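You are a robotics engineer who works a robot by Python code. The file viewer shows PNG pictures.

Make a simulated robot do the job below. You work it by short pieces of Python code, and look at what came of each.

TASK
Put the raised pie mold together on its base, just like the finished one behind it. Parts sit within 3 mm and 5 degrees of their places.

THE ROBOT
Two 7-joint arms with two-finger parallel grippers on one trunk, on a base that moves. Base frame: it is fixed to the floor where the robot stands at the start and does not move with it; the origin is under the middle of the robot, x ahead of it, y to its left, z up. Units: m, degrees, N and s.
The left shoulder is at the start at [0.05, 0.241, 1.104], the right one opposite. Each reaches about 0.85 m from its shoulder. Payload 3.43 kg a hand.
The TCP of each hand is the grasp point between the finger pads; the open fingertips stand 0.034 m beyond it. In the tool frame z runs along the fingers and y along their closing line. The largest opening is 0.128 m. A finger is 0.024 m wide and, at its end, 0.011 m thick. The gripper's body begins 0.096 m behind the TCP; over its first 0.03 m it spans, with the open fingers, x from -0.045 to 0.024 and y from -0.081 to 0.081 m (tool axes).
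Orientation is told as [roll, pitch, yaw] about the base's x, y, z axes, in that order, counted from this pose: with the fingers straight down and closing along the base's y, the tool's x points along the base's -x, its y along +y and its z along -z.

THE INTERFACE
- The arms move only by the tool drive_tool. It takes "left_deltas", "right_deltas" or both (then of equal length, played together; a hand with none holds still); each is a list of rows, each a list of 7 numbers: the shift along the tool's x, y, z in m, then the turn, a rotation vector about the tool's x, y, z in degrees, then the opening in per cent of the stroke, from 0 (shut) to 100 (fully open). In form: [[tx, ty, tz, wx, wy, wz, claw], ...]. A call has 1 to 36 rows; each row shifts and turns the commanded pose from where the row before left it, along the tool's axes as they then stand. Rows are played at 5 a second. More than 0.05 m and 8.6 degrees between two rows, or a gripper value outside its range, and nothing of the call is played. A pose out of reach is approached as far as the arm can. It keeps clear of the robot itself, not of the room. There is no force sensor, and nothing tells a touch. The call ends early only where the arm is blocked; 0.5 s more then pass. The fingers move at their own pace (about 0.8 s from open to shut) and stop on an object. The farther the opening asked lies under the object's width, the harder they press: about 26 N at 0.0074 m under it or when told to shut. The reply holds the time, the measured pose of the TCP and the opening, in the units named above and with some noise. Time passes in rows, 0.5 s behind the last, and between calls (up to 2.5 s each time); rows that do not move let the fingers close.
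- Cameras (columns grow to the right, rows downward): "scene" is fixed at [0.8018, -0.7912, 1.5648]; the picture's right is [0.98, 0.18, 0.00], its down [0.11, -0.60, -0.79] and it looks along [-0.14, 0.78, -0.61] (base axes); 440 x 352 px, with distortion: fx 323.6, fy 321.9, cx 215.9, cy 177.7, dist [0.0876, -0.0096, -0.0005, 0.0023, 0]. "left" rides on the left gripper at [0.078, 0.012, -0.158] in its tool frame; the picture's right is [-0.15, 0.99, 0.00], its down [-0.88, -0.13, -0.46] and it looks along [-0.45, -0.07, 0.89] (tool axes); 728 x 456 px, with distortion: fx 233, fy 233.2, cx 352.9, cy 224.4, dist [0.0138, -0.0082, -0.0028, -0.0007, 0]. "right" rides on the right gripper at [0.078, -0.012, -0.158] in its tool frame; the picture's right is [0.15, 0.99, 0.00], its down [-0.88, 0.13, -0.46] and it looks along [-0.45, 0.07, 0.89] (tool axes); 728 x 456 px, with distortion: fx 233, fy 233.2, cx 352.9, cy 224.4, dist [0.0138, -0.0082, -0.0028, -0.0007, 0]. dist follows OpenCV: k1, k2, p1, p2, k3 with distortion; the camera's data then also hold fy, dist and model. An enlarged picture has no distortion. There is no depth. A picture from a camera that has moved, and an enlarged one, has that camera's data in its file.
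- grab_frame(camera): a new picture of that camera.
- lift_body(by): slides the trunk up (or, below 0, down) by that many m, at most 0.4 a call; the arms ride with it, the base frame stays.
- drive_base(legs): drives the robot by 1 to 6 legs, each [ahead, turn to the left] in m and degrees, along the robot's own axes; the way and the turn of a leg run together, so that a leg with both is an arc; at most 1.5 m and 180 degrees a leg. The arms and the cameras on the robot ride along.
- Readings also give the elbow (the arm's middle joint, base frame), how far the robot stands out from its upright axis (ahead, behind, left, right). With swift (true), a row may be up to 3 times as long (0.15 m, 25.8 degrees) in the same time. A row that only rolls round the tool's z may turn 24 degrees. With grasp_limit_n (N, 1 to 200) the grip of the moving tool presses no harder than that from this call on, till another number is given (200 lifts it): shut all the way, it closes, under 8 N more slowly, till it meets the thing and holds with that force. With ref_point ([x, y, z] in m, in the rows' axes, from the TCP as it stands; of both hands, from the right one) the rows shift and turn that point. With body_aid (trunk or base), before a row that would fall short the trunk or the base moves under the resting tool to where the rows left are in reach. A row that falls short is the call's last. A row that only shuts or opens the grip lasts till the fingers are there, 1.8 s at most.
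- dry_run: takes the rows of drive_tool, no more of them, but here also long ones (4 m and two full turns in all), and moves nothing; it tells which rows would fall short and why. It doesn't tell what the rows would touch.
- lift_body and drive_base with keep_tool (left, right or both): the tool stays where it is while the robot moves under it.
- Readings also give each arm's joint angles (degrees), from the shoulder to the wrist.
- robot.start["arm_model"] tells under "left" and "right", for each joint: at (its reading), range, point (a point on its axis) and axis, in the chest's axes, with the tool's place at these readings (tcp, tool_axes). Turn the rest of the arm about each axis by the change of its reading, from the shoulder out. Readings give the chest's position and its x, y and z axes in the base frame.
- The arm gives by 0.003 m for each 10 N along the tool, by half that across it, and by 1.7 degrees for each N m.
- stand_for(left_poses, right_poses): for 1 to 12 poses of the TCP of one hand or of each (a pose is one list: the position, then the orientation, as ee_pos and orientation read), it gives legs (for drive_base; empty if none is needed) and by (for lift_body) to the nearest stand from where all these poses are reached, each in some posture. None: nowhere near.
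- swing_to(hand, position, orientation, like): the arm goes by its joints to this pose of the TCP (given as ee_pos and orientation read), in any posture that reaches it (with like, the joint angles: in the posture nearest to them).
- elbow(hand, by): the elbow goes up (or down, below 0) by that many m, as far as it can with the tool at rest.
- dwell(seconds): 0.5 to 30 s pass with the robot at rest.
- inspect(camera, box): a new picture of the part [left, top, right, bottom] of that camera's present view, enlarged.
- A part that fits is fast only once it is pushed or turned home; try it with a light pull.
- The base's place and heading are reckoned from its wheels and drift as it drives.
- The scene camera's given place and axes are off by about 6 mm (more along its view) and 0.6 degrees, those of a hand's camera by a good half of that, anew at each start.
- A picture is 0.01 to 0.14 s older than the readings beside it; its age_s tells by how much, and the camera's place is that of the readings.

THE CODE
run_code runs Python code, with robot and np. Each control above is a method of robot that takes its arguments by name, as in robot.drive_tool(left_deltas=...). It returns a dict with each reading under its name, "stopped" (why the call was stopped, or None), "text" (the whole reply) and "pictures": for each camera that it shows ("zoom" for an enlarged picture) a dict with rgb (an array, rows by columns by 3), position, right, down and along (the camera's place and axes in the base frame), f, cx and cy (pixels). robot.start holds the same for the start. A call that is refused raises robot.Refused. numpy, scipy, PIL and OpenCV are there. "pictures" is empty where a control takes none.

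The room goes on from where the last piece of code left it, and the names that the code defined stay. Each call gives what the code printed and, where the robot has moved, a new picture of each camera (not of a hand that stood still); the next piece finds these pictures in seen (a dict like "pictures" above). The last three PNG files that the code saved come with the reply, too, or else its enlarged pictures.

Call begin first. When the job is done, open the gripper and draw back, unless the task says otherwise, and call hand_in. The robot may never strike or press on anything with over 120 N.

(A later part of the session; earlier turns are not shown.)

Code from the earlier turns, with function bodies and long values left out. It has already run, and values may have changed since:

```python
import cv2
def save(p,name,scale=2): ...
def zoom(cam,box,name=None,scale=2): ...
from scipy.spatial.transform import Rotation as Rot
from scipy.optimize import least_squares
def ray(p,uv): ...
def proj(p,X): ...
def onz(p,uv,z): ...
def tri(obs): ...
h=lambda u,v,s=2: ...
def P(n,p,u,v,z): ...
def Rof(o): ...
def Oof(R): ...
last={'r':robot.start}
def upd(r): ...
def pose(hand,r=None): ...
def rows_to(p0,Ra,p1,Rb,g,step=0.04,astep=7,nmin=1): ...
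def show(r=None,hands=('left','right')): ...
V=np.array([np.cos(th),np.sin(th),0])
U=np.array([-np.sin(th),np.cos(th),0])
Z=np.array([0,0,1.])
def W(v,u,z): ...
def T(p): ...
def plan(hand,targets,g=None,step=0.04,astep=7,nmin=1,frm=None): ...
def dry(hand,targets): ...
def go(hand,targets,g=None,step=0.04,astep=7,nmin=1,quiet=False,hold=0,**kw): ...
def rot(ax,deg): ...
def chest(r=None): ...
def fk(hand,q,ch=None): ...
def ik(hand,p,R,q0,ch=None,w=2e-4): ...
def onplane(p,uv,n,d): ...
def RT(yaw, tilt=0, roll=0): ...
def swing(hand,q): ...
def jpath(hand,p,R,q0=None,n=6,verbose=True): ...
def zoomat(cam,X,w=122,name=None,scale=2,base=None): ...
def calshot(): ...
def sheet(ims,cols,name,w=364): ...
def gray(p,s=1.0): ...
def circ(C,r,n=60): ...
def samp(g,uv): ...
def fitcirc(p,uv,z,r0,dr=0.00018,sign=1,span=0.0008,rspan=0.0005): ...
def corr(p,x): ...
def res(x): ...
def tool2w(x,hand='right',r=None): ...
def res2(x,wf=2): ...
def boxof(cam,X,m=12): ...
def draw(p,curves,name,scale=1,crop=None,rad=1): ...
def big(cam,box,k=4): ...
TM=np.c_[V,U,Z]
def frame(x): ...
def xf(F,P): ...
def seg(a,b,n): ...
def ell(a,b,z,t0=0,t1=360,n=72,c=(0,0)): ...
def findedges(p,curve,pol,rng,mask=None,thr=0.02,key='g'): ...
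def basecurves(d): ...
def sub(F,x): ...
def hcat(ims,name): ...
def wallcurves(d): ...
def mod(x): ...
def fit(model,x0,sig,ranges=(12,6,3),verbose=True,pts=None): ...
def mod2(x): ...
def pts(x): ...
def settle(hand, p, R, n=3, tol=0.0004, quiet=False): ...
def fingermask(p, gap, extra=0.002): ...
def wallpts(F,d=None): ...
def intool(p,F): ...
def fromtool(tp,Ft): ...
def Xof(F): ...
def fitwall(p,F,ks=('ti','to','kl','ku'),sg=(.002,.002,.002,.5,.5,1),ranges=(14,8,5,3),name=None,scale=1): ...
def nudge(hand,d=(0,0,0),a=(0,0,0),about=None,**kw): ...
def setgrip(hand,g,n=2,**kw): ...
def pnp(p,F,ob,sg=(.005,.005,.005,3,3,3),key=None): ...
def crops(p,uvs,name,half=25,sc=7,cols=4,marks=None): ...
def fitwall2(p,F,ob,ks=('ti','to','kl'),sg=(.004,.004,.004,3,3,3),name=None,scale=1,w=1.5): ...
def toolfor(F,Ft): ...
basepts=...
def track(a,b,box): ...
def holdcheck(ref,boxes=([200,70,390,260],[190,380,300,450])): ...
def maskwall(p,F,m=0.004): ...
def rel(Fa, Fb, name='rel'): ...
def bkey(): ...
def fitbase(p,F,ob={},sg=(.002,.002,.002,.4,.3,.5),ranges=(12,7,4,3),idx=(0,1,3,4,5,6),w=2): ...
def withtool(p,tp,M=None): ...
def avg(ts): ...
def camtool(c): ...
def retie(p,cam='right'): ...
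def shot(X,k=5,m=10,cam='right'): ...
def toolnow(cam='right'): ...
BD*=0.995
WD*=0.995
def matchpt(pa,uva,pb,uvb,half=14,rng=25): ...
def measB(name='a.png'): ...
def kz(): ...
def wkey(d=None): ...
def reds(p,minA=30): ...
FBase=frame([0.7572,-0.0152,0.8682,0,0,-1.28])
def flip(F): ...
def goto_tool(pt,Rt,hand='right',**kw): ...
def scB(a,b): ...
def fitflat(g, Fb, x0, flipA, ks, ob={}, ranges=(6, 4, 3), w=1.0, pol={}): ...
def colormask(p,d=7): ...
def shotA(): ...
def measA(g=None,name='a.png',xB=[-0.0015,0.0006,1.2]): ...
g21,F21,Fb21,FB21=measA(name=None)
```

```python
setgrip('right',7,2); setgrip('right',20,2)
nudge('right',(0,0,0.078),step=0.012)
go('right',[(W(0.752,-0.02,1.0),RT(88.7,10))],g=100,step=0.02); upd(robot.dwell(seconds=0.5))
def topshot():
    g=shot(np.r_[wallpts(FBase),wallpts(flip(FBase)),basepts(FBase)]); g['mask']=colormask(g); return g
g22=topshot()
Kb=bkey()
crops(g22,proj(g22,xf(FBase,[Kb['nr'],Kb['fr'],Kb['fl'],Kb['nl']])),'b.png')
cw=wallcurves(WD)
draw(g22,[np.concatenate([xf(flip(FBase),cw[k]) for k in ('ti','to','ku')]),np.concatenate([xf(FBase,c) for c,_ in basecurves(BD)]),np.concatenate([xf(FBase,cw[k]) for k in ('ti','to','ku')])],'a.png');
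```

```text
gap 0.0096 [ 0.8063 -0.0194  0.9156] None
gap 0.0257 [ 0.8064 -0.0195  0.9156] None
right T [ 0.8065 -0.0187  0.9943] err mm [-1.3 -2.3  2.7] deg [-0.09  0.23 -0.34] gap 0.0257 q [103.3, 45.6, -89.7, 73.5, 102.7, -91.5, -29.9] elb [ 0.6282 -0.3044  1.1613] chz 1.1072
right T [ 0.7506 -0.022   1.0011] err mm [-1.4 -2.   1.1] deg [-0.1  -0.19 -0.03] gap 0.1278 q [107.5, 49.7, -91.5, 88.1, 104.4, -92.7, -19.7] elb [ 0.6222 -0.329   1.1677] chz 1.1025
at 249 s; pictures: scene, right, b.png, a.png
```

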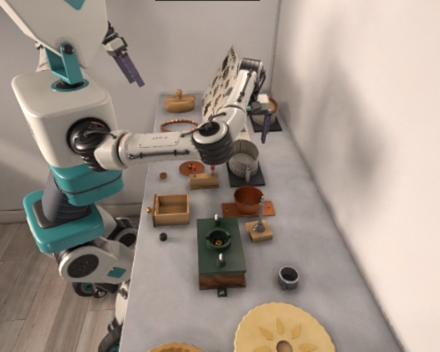

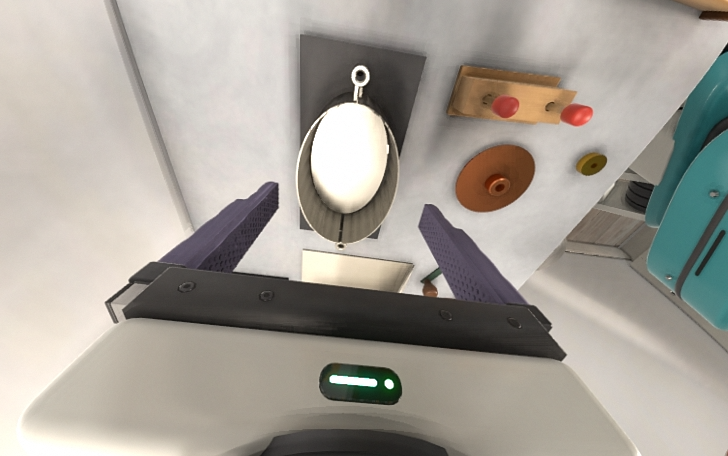

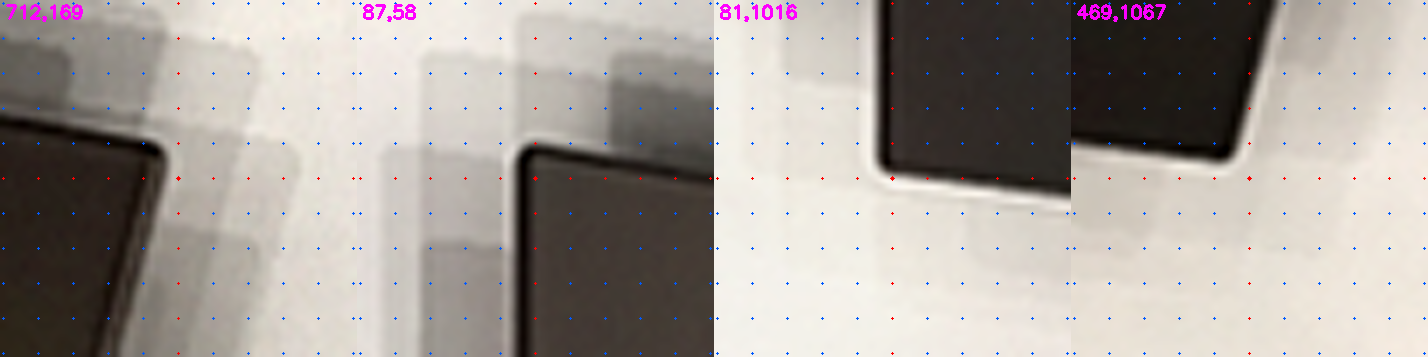

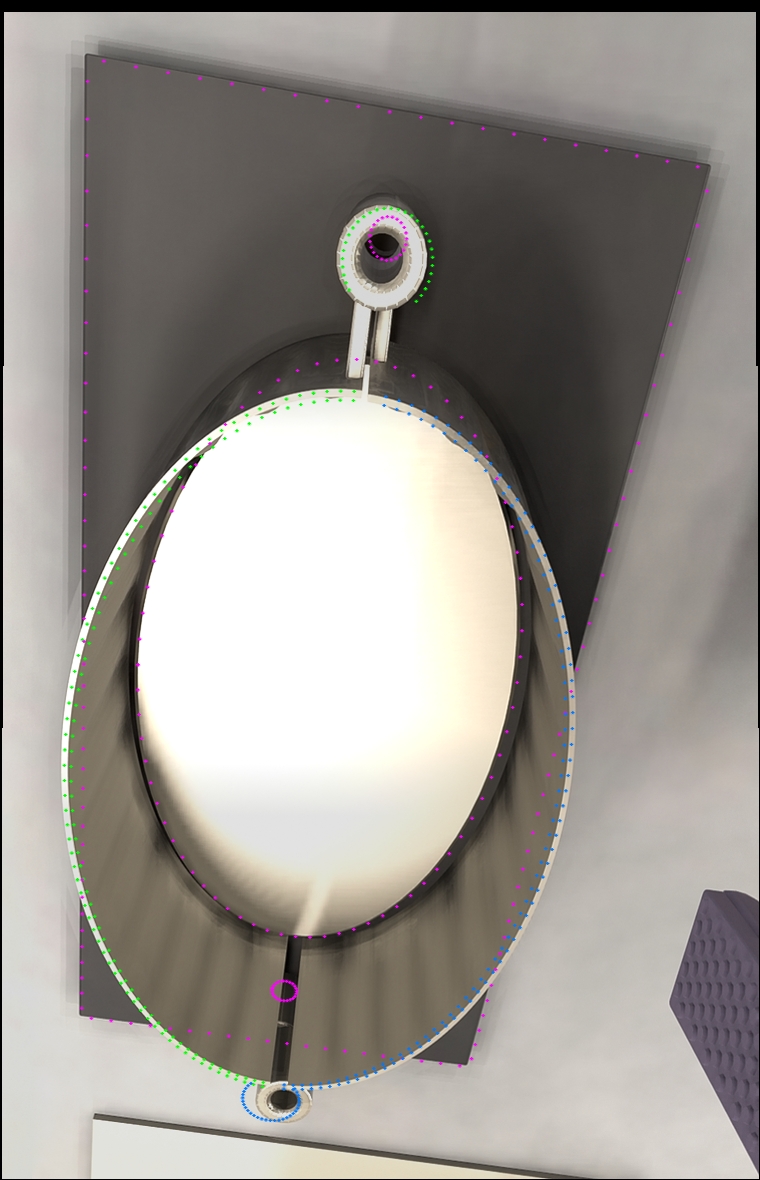

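```python
def basefrom(g,ob,F0=None):
    K=bkey(); F0=F0 or FBase; sg=np.array([.003,.003,.003,.4,.4,.7])
    f=lambda y: np.r_[np.concatenate([(proj(g,xf(sub(F0,y*sg),K[k]))-uv)*2 for k,uv in ob.items()]),y]
    s_=least_squares(f,np.zeros(6)); F=sub(F0,s_.x*sg); print('base',Xof(F),(s_.fun[:-6]/2).round(1)); return F
ob22=dict(nr=(710.9,164.2),fr=(84.3,52.5),fl=(78.8,1015),nl=(466.8,1064.9))
Fb22=basefrom(g22,ob22)
FA22=fitflat(g22,Fb22,[0,0,0],True,('ti','to','ku'),ranges=(6,4,3),pol={'ti':-1,'to':1,'ku':1})
FB22=fitflat(g22,Fb22,[-0.0015,0.0006,1.2],False,('ti','to','ku'),ranges=(6,4,3),pol={'ti':-1,'to':1})
draw(g22,[np.concatenate([xf(FA22,cw[k]) for k in ('ti','to','ku')]),np.concatenate([xf(Fb22,c) for c,_ in basecurves(BD)]),np.concatenate([xf(FB22,cw[k]) for k in ('ti','to','ku')])],'a.png',1.2);
```

```text
base [ 0.7578 -0.0159  0.8683  0.025  -0.1155 -1.3115] [-0.1  0.2 -0.  -0.2 -0.1 -0.1  0.3  0.1]
med abs px [(63, 0.06), (61, 0.15), (30, 0.22)]
A [ 0.19  0.42 -0.27] [0.   0.   0.23] knuckle offsets [ 0.57  0.42 -0.27] [-0.2   0.42 -0.27]
med abs px [(63, 0.19), (70, 0.29), (30, 0.95)]
B [-1.55  0.82 -0.33] [0.   0.   1.27] knuckle offsets [ 0.56  0.85 -0.33] [-3.66  0.8  -0.33]
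at 249 s; pictures: a.png
```

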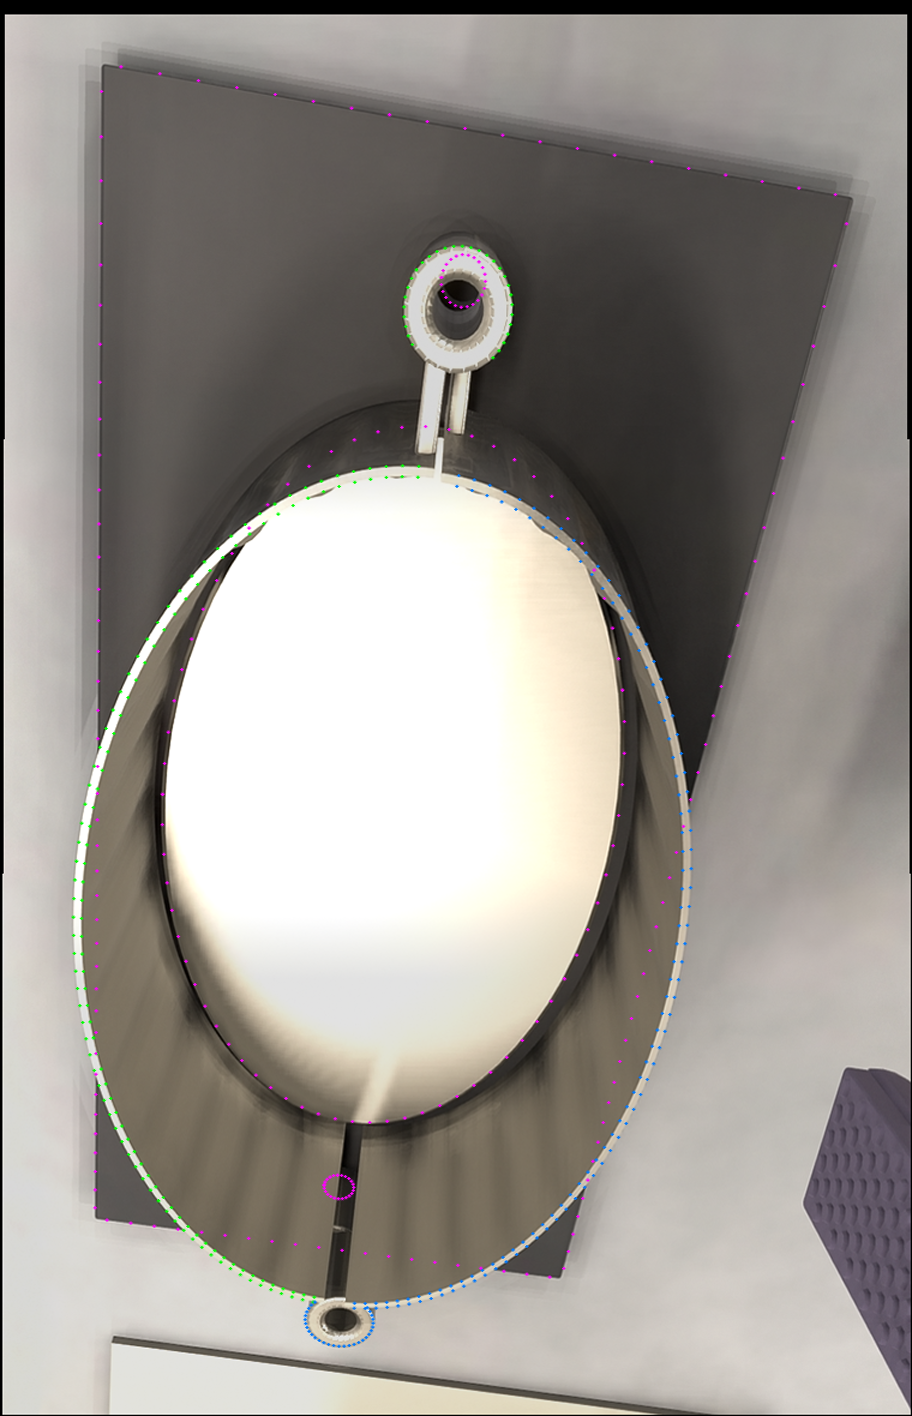

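```python
pinpts=[W(v_,-0.106+du,z_) for v_ in (0.56,0.655) for du in (-0.015,0.015) for z_ in (0.89,0.945)]
pv1=shot(pinpts,k=5); save(pv1,'a.png',1)
t1=[(W(0.66,-0.07,1.02),RT(88.7,10)),(W(0.615,-0.11,1.0),RT(88.7,10))]
t2=[(W(0.63,-0.07,1.0),RT(88.7,30))]
r=dry('right',t1+t2)
if 'every row' in r['text']:
    go('right',t1,step=0.015); upd(robot.dwell(seconds=0.5)); pv2=shot(pinpts,k=5); save(pv2,'b.png',1.5)
    go('right',t2,step=0.015,astep=4); upd(robot.dwell(seconds=0.5)); pv3=shot(pinpts,k=5); save(pv3,'c.png',1.5)
```

```text
every row is in reach
right T [ 0.6122 -0.113   1.0035] err mm [-2.8 -3.   3.5] deg [-0.01 -0.3  -0.05] gap 0.1278 q [110.1, 73.0, -85.2, 125.6, 109.8, -95.7, -3.9] elb [ 0.5638 -0.4386  1.1487] chz 1.1093
right T [ 0.6284 -0.0727  1.0032] err mm [-1.6 -2.7  3.2] deg [-0.1  -0.08  0.15] gap 0.1278 q [104.1, 81.2, -83.9, 126.7, 110.1, -75.3, -12.2] elb [ 0.5384 -0.4669  1.1268] chz 1.1093
at 254 s; pictures: scene, right, a.png, b.png, c.png
```

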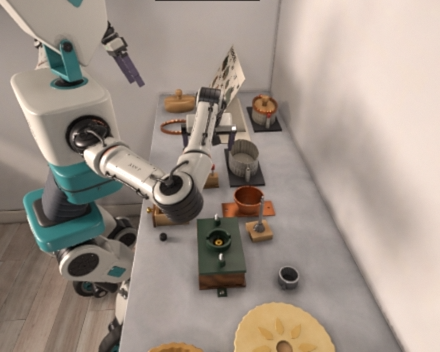

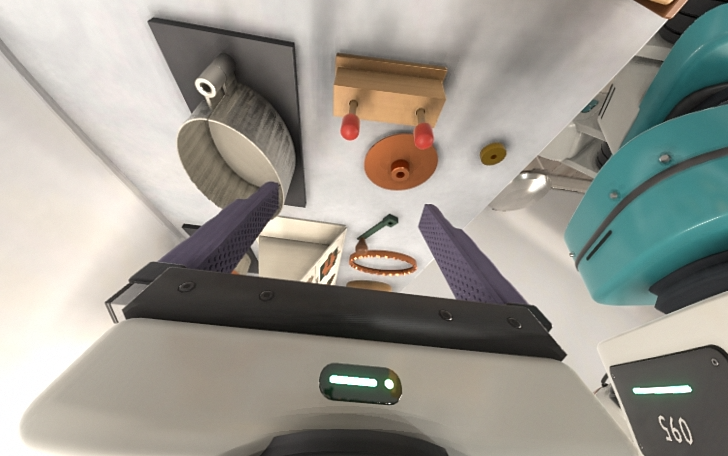

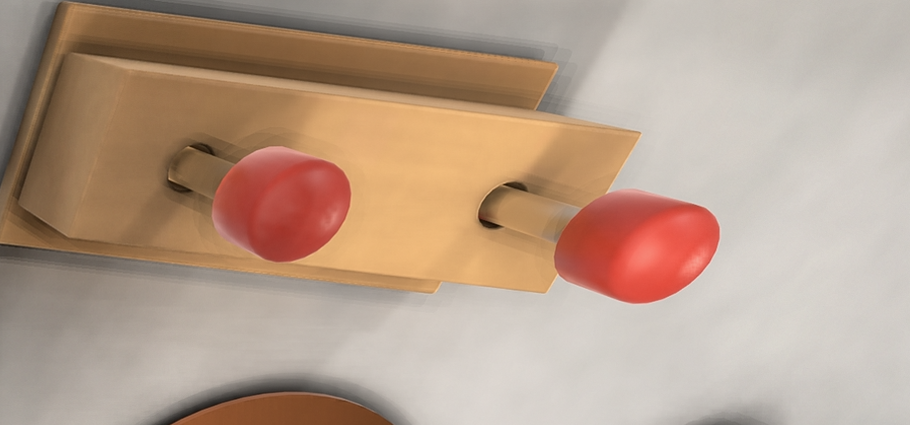

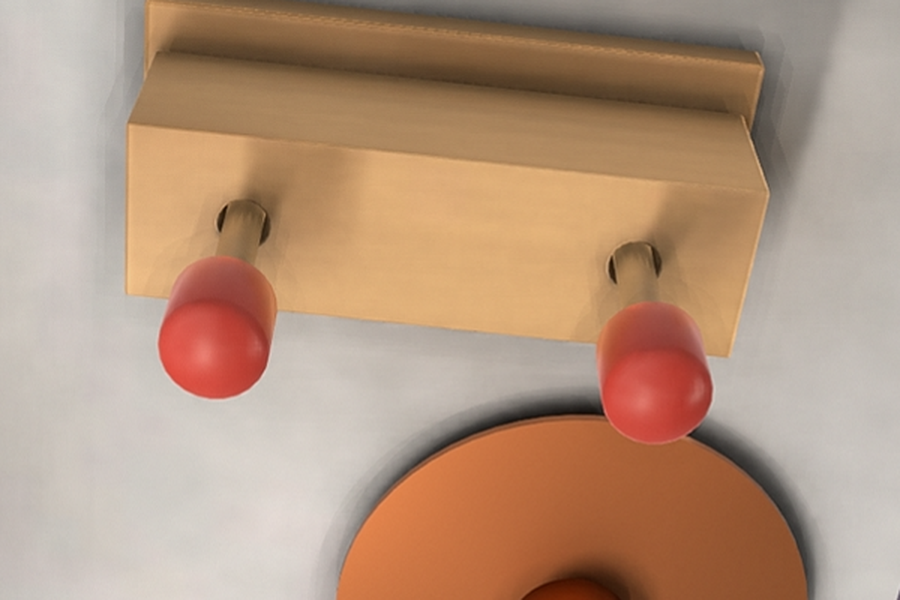

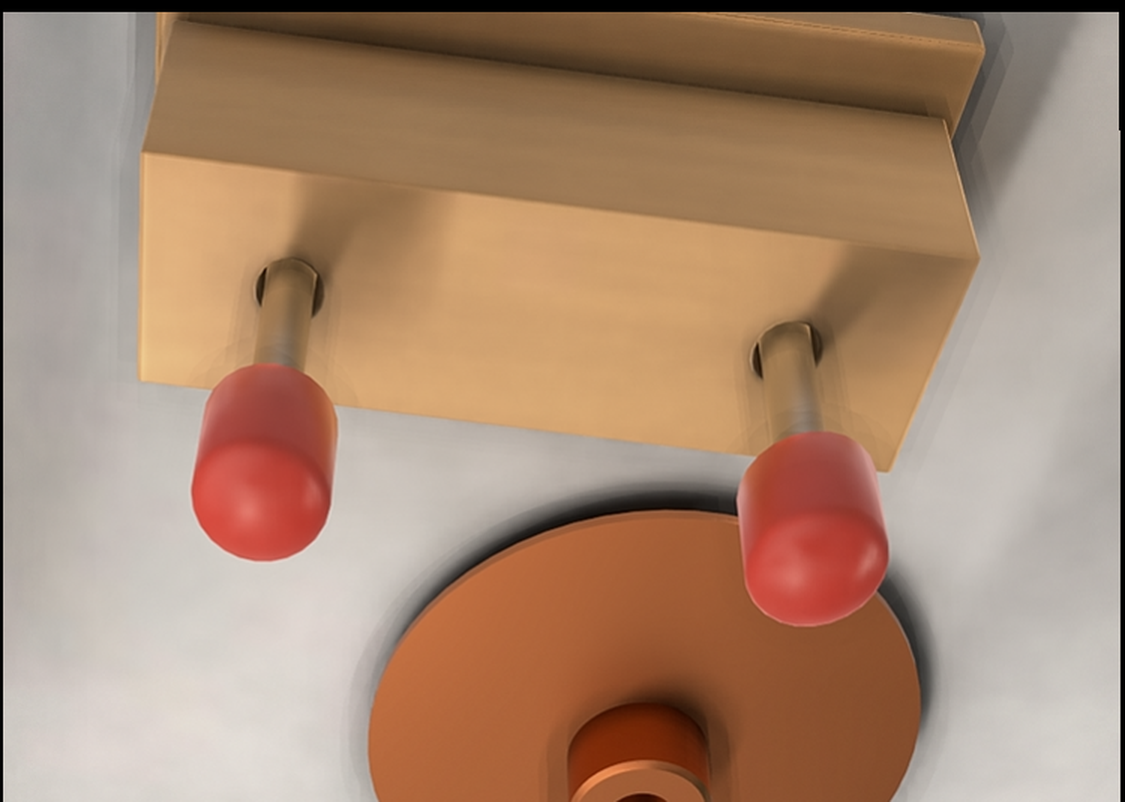

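```python
h15=lambda u,v:h(u,v,1.5)
X,rs=tri([(pv1,(640,132)),(pv2,h15(768,192)),(pv3,h15(979,259))]); print('holder top',T(X),rs*1000); zh=X[2]
HO=[]
for a,b,c in [((192,168),(243,224),(290,288)),((504,206),(635,266),(787,353))]:
    X,rs=tri([(pv1,a),(pv2,h15(*b)),(pv3,h15(*c))]); print('hole',T(X),rs*1000); HO.append(X)
def redhull(p,near):
    im=cv2.GaussianBlur(p['rgb'],(0,0),0.8).astype(float)
    R_,G_,B_=im[...,0],im[...,1],im[...,2]
    m=((G_-B_)/(R_-B_+1e-3)<0.28)&((R_-G_)/(R_+1)>0.2)&(R_>60)
    m=cv2.morphologyEx(m.astype(np.uint8),cv2.MORPH_OPEN,np.ones((3,3)))
    n,l,st,c=cv2.connectedComponentsWithStats(m)
    i=min([i for i in range(1,n) if st[i,4]>600],key=lambda i:np.linalg.norm(c[i]-near))
    ys,xs=np.nonzero(l==i); return cv2.convexHull(np.c_[xs,ys]).reshape(-1,2).astype(float)
def headpts(r,hc,hd_):
    # origin at the head's underside
    a=np.linspace(0,2*np.pi,48,endpoint=False); o=[np.c_[r*np.cos(a),r*np.sin(a),0*a]]
    for t_ in np.linspace(0,np.pi/2,7): o.append(np.c_[r*np.cos(t_)*np.cos(a),r*np.cos(t_)*np.sin(a),0*a+hc+hd_*np.sin(t_)])
    return np.concatenate(o)
DIRS=np.c_[np.cos(np.linspace(0,2*np.pi,36,endpoint=False)),np.sin(np.linspace(0,2*np.pi,36,endpoint=False))]
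PIN=[]
for X0 in HO:
    hs=[redhull(p,proj(p,X0+0.033*Z)) for p in (pv1,pv2,pv3)]
    def f(x):
        top=TM@x[:3]/1000; ax=top-X0; ax/=np.linalg.norm(ax); Rr=Rot.align_vectors([ax],[Z])[0].as_matrix()
        P_=top+headpts(*(x[3:6]/1000))@Rr.T
        return np.concatenate([(proj(p,P_)@DIRS.T).max(0)-(hh@DIRS.T).max(0)-0.5+DIRS@x[6+2*i:8+2*i] for i,(p,hh) in enumerate(zip((pv1,pv2,pv3),hs))]+[x[6:]*0.5])
    s_=least_squares(f,np.r_[T(X0)*1000+[0,0,22],6.7,15,5,np.zeros(6)],loss='soft_l1'); print(s_.x.round(1),np.abs(s_.fun).mean()); PIN.append(s_.x[:6]/1000)
```

```text
holder top [ 0.5604 -0.1206  0.8985] [0.2505 0.2557 0.4444]
hole [ 0.6375 -0.1055  0.899 ] [0.1455 0.1191 0.0537]
hole [ 0.5776 -0.1065  0.8991] [0.1377 0.2116 0.1298]
[ 637.2 -105.4  925.7    7.3   13.6    1.9   -3.6   -0.5   -2.6   -0.1   -3.9    2. ] 0.5285106432802795
[ 577.7 -106.5  925.9    7.5   13.3    2.6   -0.7    0.     0.5   -0.    -0.5    1.6] 0.4555208678587274
at 254 s; pictures: none, as the robot has not moved
```

```python
Rp=RT(88.7,8)
def pinpose(P,xoff):
    head=W(P[0],P[1],0.932); return head-Rp@np.array([xoff,0,0.0065])
pg=pinpose(PIN[0],-0.002); print(T(pg),T(pg+Rp[:,2]*0.034))
go('right',[(pg+0.06*Z,Rp)],g=24,step=0.012,astep=4,hold=2); upd(robot.dwell(seconds=0.5))
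goto_tool(pg+0.02*Z,Rp,step=0.008); upd(robot.dwell(seconds=0.5))
print(T(toolnow()[0]-pg))
goto_tool(pg,Rp,step=0.005); upd(robot.dwell(seconds=0.5))
g=shot([W(0.637+a,-0.1055+b,z_) for a in (-.02,.02) for b in (-.012,.012) for z_ in (0.895,0.945)],k=6)
tp=g['tool']; print('head in tool',tp[1].T@(W(PIN[0][0],PIN[0][1],0.932)-tp[0]))
draw(g,[W(*PIN[0][:2],0.9257)+headpts(0.0073,0.0135,0.003)[[*range(48),*range(48,96)]],tp[0]+seg([0.012,0,0.034],[0.012,0,-0.03],10)@tp[1].T],'a.png',1.5);
```

```text
[ 0.6371 -0.1083  0.9382] [ 0.6372 -0.1036  0.9045]
right T [ 0.6348 -0.1119  0.9998] err mm [-2.3 -3.6  1.6] deg [0.1  0.2  0.13] gap 0.0313 q [110.7, 70.5, -87.8, 120.3, 108.6, -97.0, -7.1] elb [ 0.5712 -0.4287  1.1511] chz 1.1072
right T [ 0.6384 -0.1085  0.9569] err mm [-0.7 -3.9  1.5] deg [0.21 0.32 0.18] gap 0.0313 q [105.3, 71.7, -90.1, 122.7, 103.1, -91.4, -7.5] elb [ 0.5722 -0.43    1.1416] chz 1.1072
[ 0.0009 -0.0007  0.019 ]
right T [ 0.6381 -0.1066  0.9396] err mm [ 0.  -2.7  3.3] deg [ 0.03  0.06 -0.17] gap 0.0313 q [103.2, 71.9, -91.2, 123.9, 100.5, -89.3, -6.7] elb [ 0.5745 -0.4303  1.1336] chz 1.1072
head in tool [-0.0004  0.0007  0.008 ]
at 260 s; pictures: scene, right, a.png
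```

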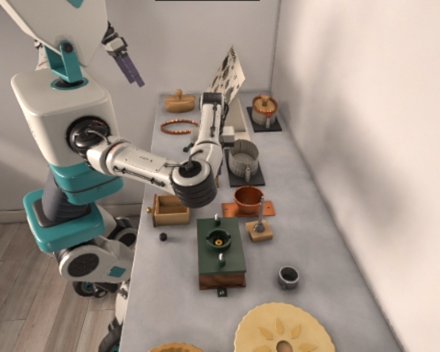

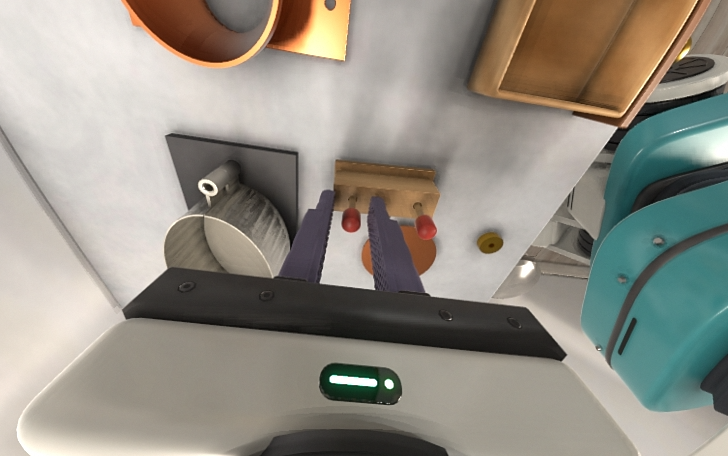

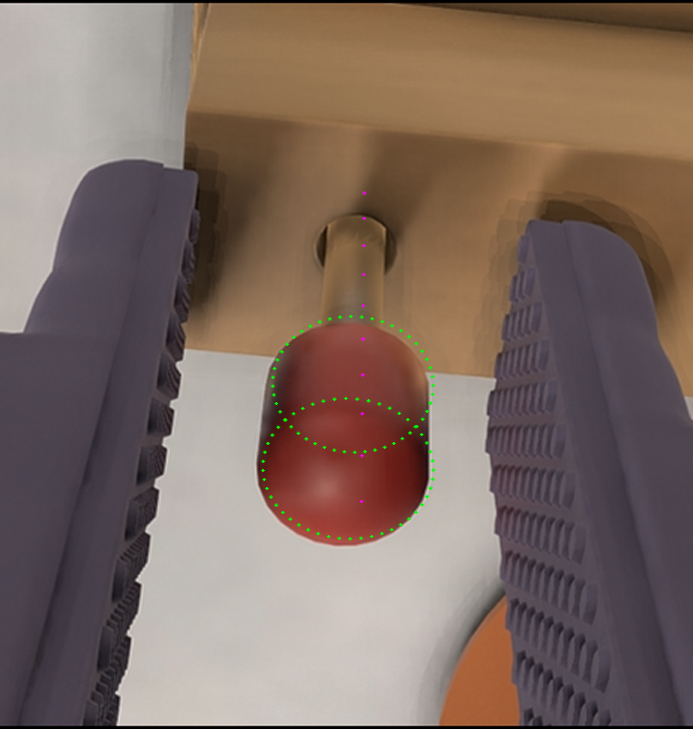

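```python
gpre=g
setgrip('right',15,2); setgrip('right',0,4,grasp_limit_n=20)
def kz(): return zoom('right',[292,165,414,241])
k0=kz()
nudge('right',(0,0,0.012),step=0.003); upd(robot.dwell(seconds=1.0)); k1=kz()
nudge('right',(0,0,0.05),step=0.004); upd(robot.dwell(seconds=1.5)); k2=kz()
print(last['r']['right_finger_gap'])
sheet([k['rgb'] for k in (k0,k1,k2)],3,'a.png',485)
def pinshot(extra=[]):
    tp=toolnow(); P_=tp[0]+np.array([[x,y,z] for x in (-0.012,0.014) for y in (-0.012,0.012) for z in (0,0.07)])@tp[1].T
    return shot(np.r_[P_,np.array(extra).reshape(-1,3)],k=6,m=6)
gp=pinshot(); save(gp,'b.png',2)
scp=zoom('scene',[175,120,249,180],'c.png')
```

```text
gap 0.0191 [ 0.638  -0.1067  0.9396] None
gap 0.0135 [ 0.638  -0.1067  0.9396] None
right T [ 0.6359 -0.1055  0.9519] err mm [-2.2 -1.6  3.6] deg [ 0.03  0.06 -0.17] gap 0.0135 q [104.3, 71.5, -90.0, 123.4, 102.0, -90.9, -6.5] elb [ 0.5759 -0.4291  1.138 ] chz 1.1072
right T [ 0.6355 -0.1083  1.0009] err mm [-2.6 -4.4  2.6] deg [ 0.03 -0.04 -0.19] gap 0.0135 q [109.2, 69.5, -86.7, 120.3, 107.5, -96.9, -6.0] elb [ 0.5781 -0.4199  1.1521] chz 1.1095
0.0135
at 269 s; pictures: scene, right, a.png, b.png, c.png
```

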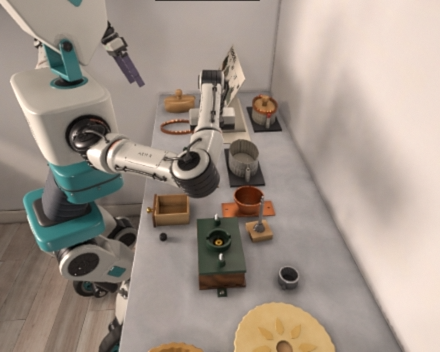

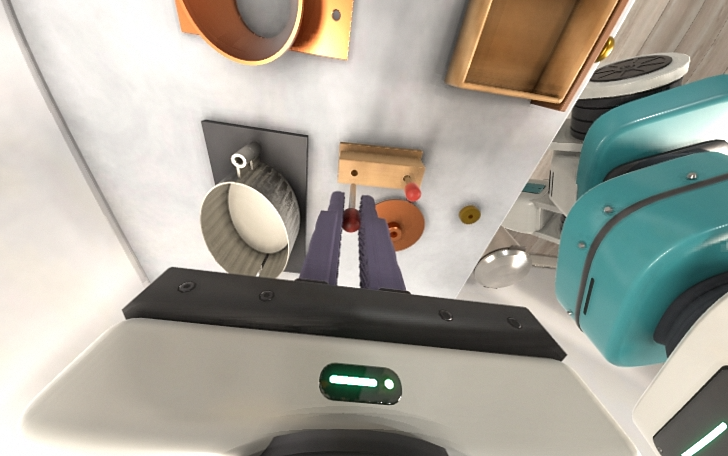

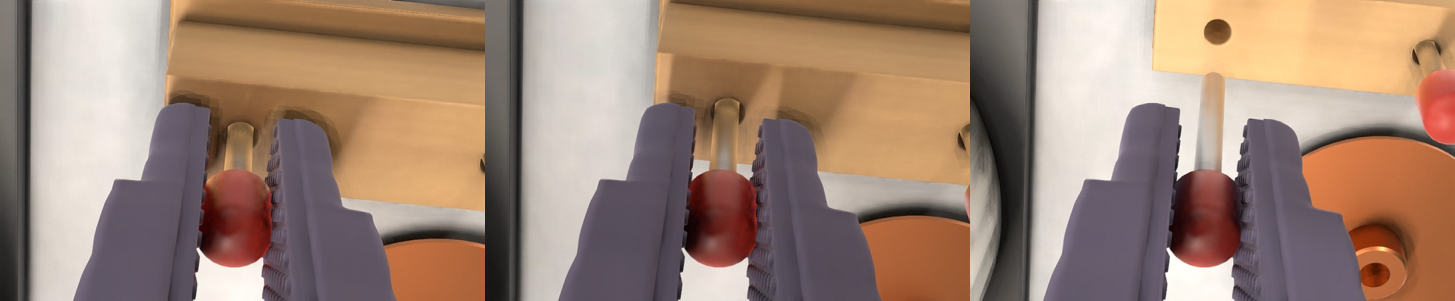

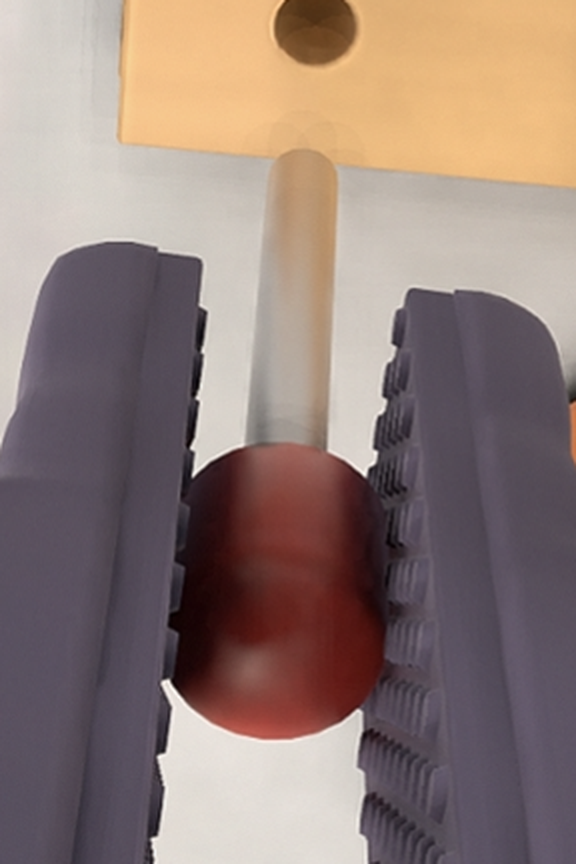

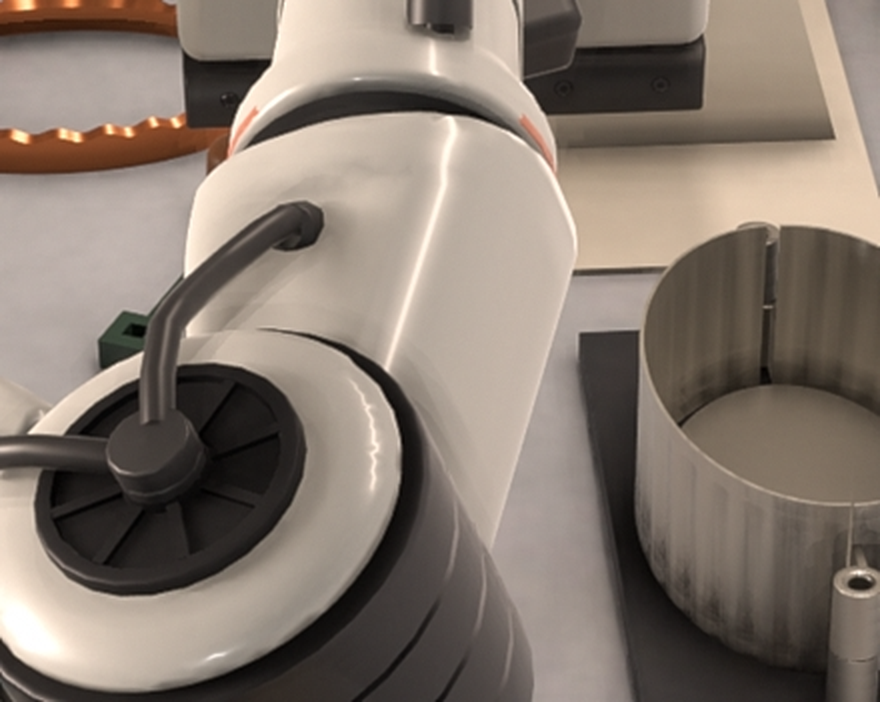

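```python
tp=gpre['tool']
hull=redhull(gpre,proj(gpre,W(*PIN[0][:2],0.932)))
# head position in the tool: height from the earlier views, the rest from the pre-grasp picture
def headfit(p,hull,z0,X0,dims=(0.0073,0.0135,0.003)):
    P_=headpts(*dims)
    f=lambda x:(proj(p,W(x[0],x[1],z0)+P_)@DIRS.T).max(0)-(hull@DIRS.T).max(0)-0.5
    s_=least_squares(f,X0,x_scale=0.001,loss='soft_l1'); return W(*s_.x,z0)
hb=headfit(gpre,hull,0.9257,PIN[0][:2]); print(T(hb))
hbT=tp[1].T@(hb-tp[0]); axT=tp[1].T@(-Z); print(hbT,axT)
tq=gp['tool']
for L in (0.045,0.05,0.055,0.06): print(L,proj(gp,tq[0]+tq[1]@(hbT+L*axT))*2)
KN=xf(FBase,[0.0005,-WD[4]+0.0004,WD[7]]); print('near knuckle top',T(KN))
def tipnow(L=0.054,tq=None):
    tq=tq or toolnow(); return tq[0]+tq[1]@(hbT+L*axT)
print(T(tipnow()))
nudge('right',T(KN+0.018*Z-tipnow()),step=0.006); upd(robot.dwell(seconds=0.5))
gp2=pinshot([KN+0.012*a for a in (V,-V,U,-U)]+[KN-0.05*Z-0.01*U]); save(gp2,'a.png',2)
scp=zoom('scene',[212,128,286,188],'b.png')
```

```text
[ 0.6376 -0.1047  0.9257]
[-0.0002  0.0003  0.0144] [0.1359 0.0028 0.9907]
0.045 [299.9409 236.3949]
0.05 [301.5826 209.2571]
0.055 [303.1671 183.0631]
0.06 [304.6975 157.7646]
near knuckle top [ 0.7556 -0.1098  0.9162]
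[ 0.6363 -0.106   0.9331]
right T [ 0.7555 -0.1098  1.002 ] err mm [-1.9 -2.1  2.5] deg [ 0.03  0.06 -0.17] gap 0.0135 q [105.5, 61.6, -86.9, 93.0, 101.8, -99.1, -25.8] elb [ 0.5981 -0.3872  1.1492] chz 1.1023
at 274 s; pictures: scene, right, a.png, b.png
```

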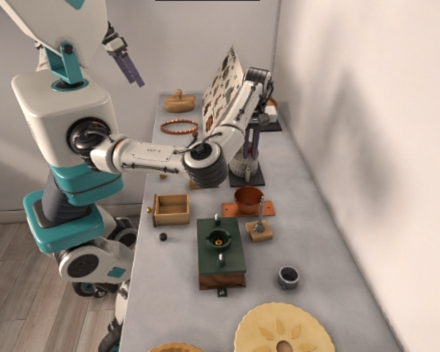

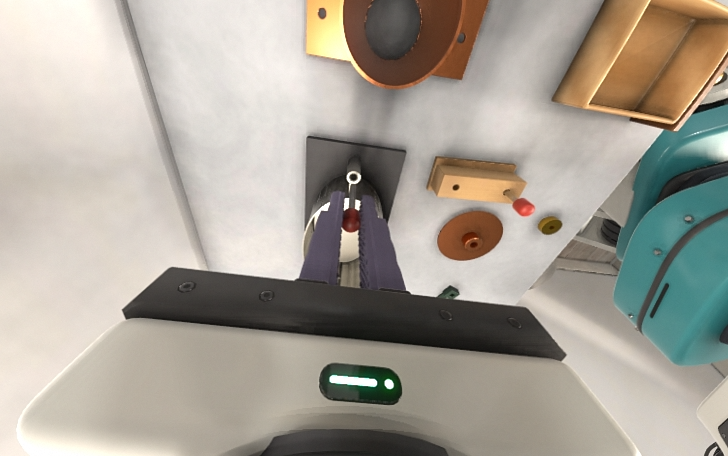

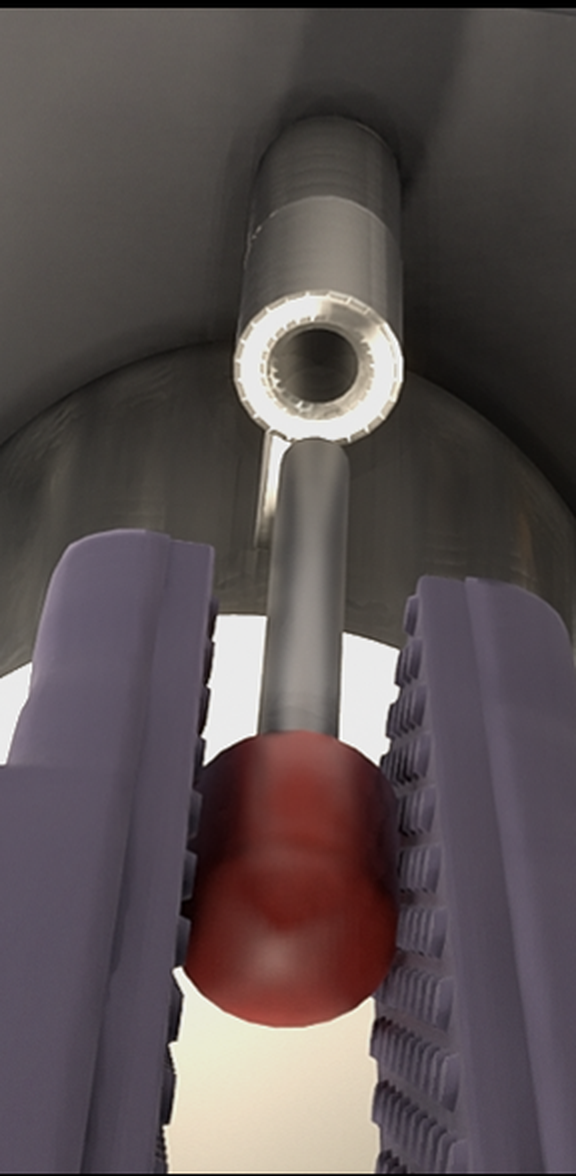

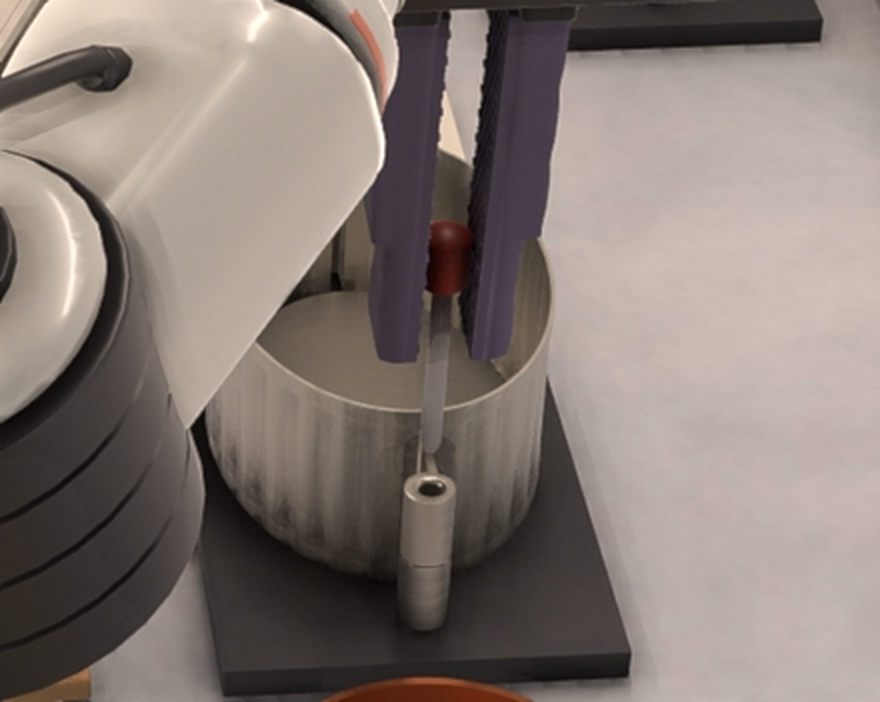

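```python
def reltri(views,X0):
    # views: (picture, pixel of the reference X0, pixel of the point)
    ob=[]
    for p,a,b in views: ob.append((p,np.array(b)-np.array(a)+proj(p,X0)))
    X,rs=tri(ob); return X,rs
print('pred knuckle',proj(gp2,KN)*2)
Xt,rs=reltri([(gp2,h(319,367),h(316,470)),(scp,h(430,487),h(431.5,443))],KN); print('tip centre - knuckle',T(Xt-KN)*1000,rs*1000)
Xh,rs=reltri([(gp2,h(319,367),proj(gp2,gp2['tool'][0]+gp2['tool'][1]@hbT)),(scp,h(430,487),h(446,280))],KN); print('head base - knuckle',T(Xh-KN)*1000,rs*1000)
print('model',T(tipnow(0.055,gp2['tool'])-KN)*1000,T(tipnow(0.0,gp2['tool'])-KN)*1000)
crops(scp,[(215,222),(215,243),(223,140)],'a.png',half=15,sc=12)
```

```text
pred knuckle [318.3842 374.5685]
tip centre - knuckle [-0.1933  3.5256 13.1995] [0.335 0.335]
head base - knuckle [-0.0277  3.1423 69.4217] [0.4713 0.4713]
model [-0.3414  1.84   15.7787] [-0.3332  1.8776 70.7787]
at 274 s; pictures: a.png
```

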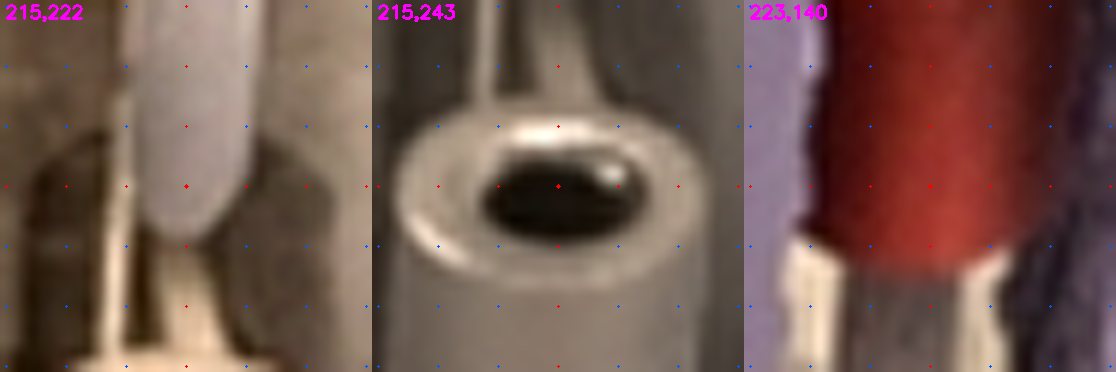

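```python
nudge('right',(0.0002,-0.0029,-0.008),step=0.002); upd(robot.dwell(seconds=0.5))
def pinview(KN,name='a.png',sbox=[222,150,262,182]):
    g=pinshot([KN+0.012*a for a in (V,-V,U,-U)]); s_=zoom('scene',sbox)
    c=proj(g,KN); im=draw(g,[circ(KN,0.0075,24),[tipnow(0.055,g['tool'])]],None,3,[c[0]-90,c[1]-70,c[0]+90,c[1]+160])
    hcat([im,cv2.resize(s_['rgb'],None,fx=2,fy=2,interpolation=cv2.INTER_CUBIC)],name); print('crop origin',max(0,int(c[0]-90)),max(0,int(c[1]-70)),'model',T(tipnow(0.055,g['tool'])-KN)*1000)
    return g,s_
gp3,sp3=pinview(KN)
```

```text
right T [ 0.7571 -0.1127  0.9945] err mm [-0.5 -2.1  3. ] deg [ 0.03  0.06 -0.17] gap 0.0135 q [104.7, 62.3, -87.0, 93.5, 101.4, -98.4, -26.1] elb [ 0.6001 -0.3874  1.1466] chz 1.1023
crop origin 74 38 model [ 1.0322 -0.8073  9.8052]
at 276 s; pictures: scene, right, a.png
```

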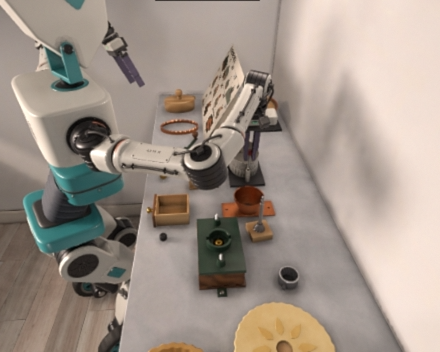

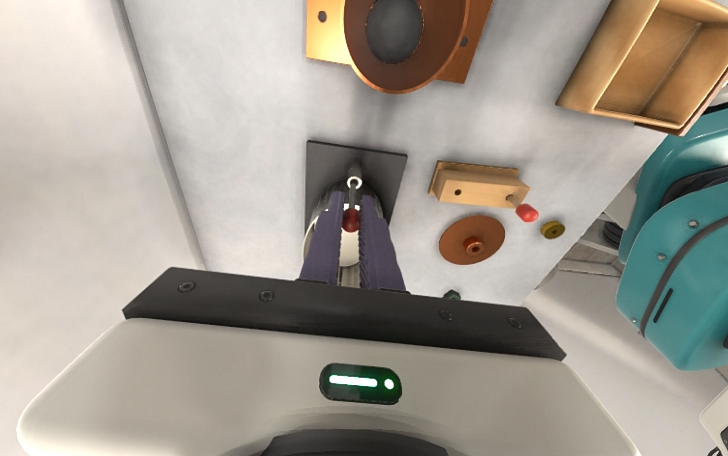

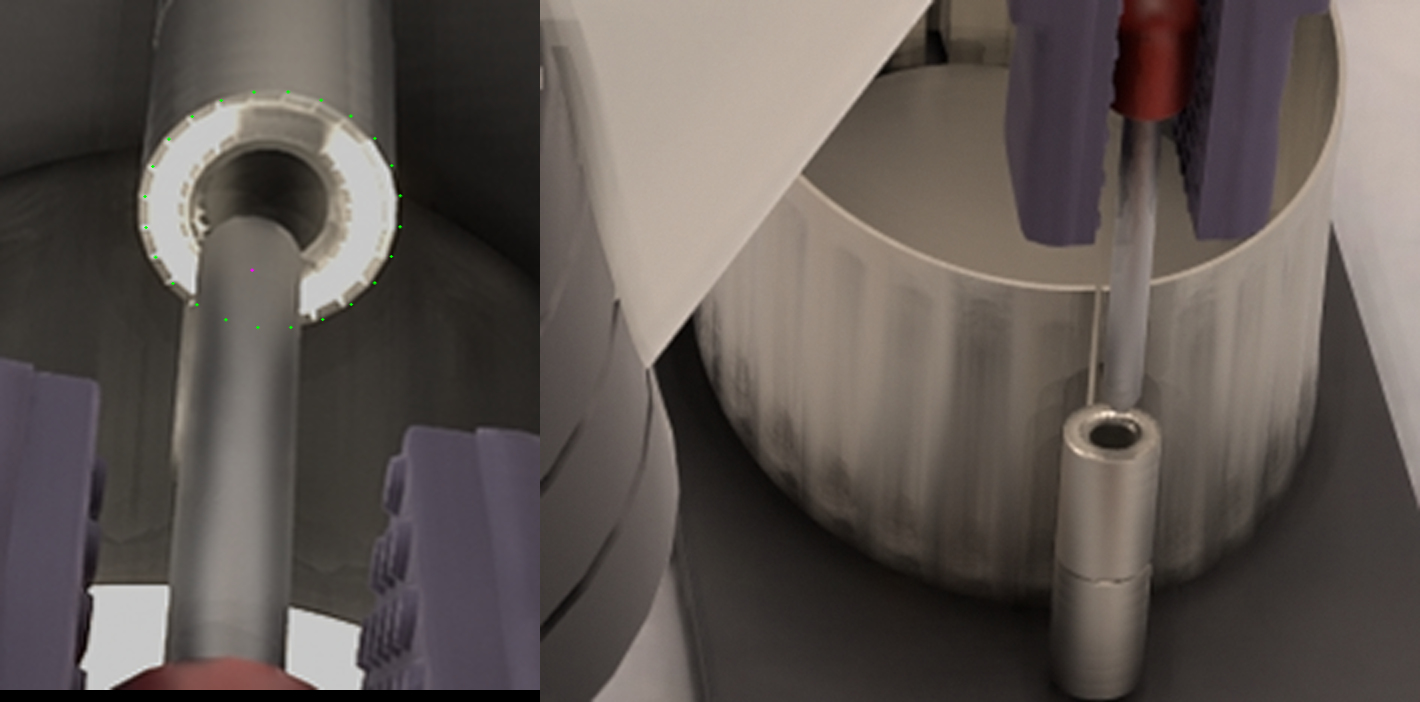

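```python
nudge('right',(-0.001,0.0002,-0.005),step=0.0015); upd(robot.dwell(seconds=0.5))
gp3,sp3=pinview(KN)
```

```text
right T [ 0.755  -0.1125  0.9903] err mm [-1.6 -2.   3.8] deg [ 0.03  0.06 -0.17] gap 0.0135 q [104.2, 62.7, -87.1, 94.3, 101.2, -97.8, -25.9] elb [ 0.6003 -0.3894  1.1428] chz 1.1023
crop origin 60 35 model [-0.2106 -0.6133  4.9932]
at 277 s; pictures: scene, right, a.png
```

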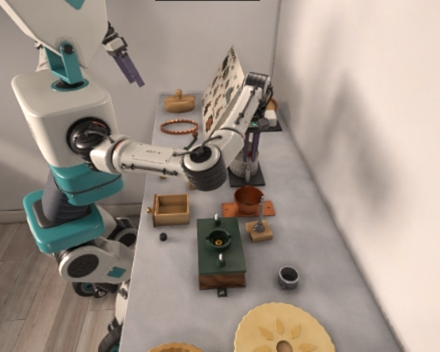

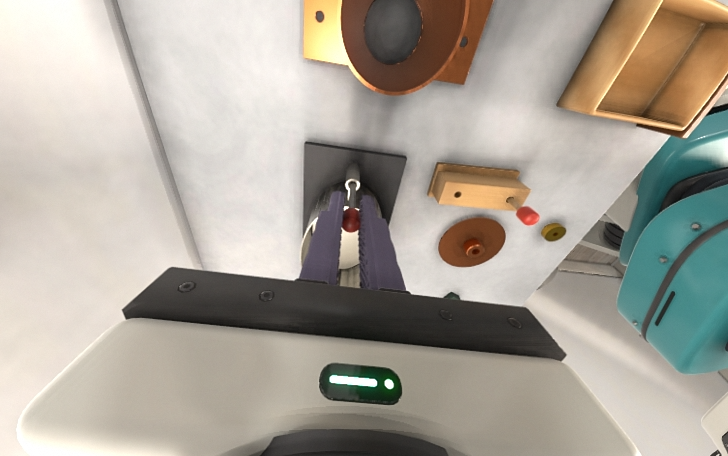

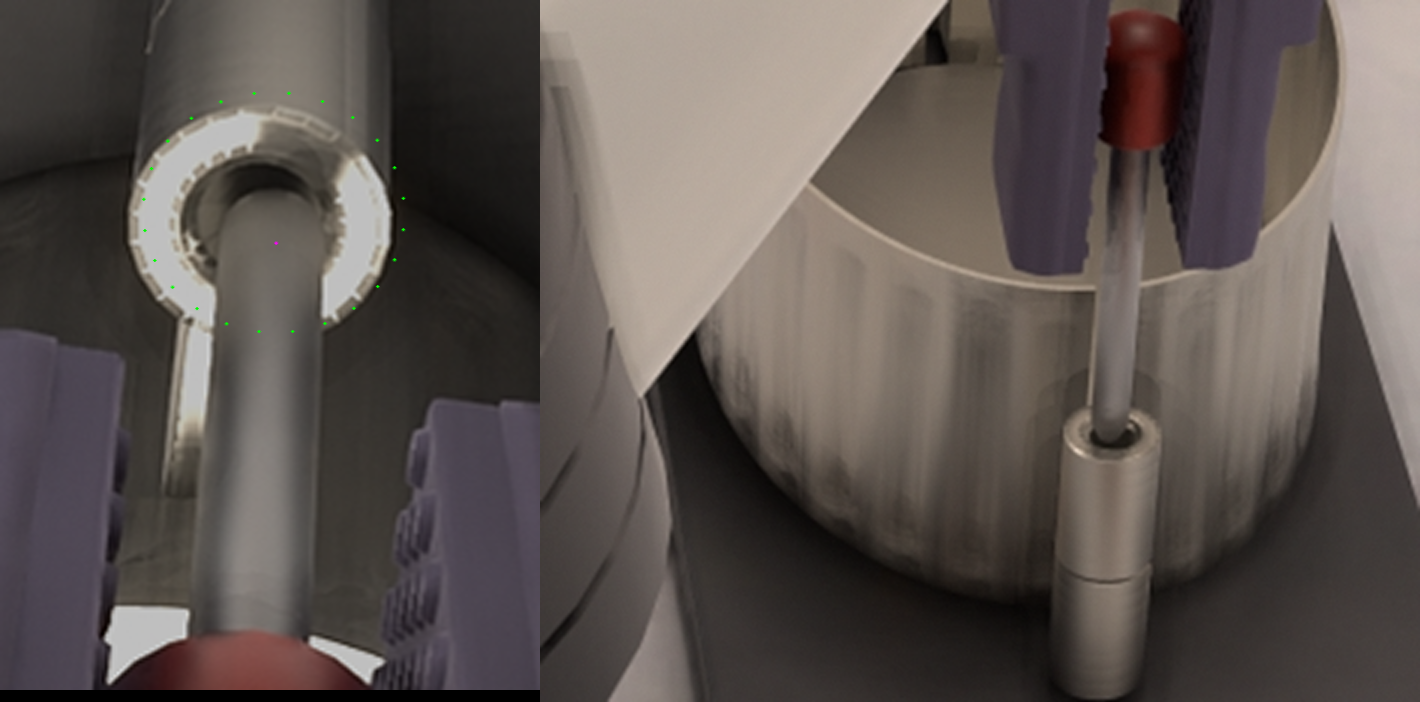

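```python
k2=kz()
nudge('right',(0.0002,0.0004,-0.009),step=0.001); upd(robot.dwell(seconds=0.5))
k3=kz(); hbox=[300,250,410,410]; print('head slip',track(k2,k3,hbox))
gp3,sp3=pinview(KN)
```

```text
right T [ 0.7555 -0.114   0.9799] err mm [-1.2 -4.   2.4] deg [ 0.03  0.06 -0.17] gap 0.0135 q [104.8, 63.2, -89.7, 95.0, 101.2, -95.7, -26.0] elb [ 0.5957 -0.3942  1.1457] chz 1.1046
head slip (array([0. , 0.1]), 0.77)
crop origin 63 43 model [-0.3733 -1.482  -5.4745]
at 280 s; pictures: scene, right, a.png
```

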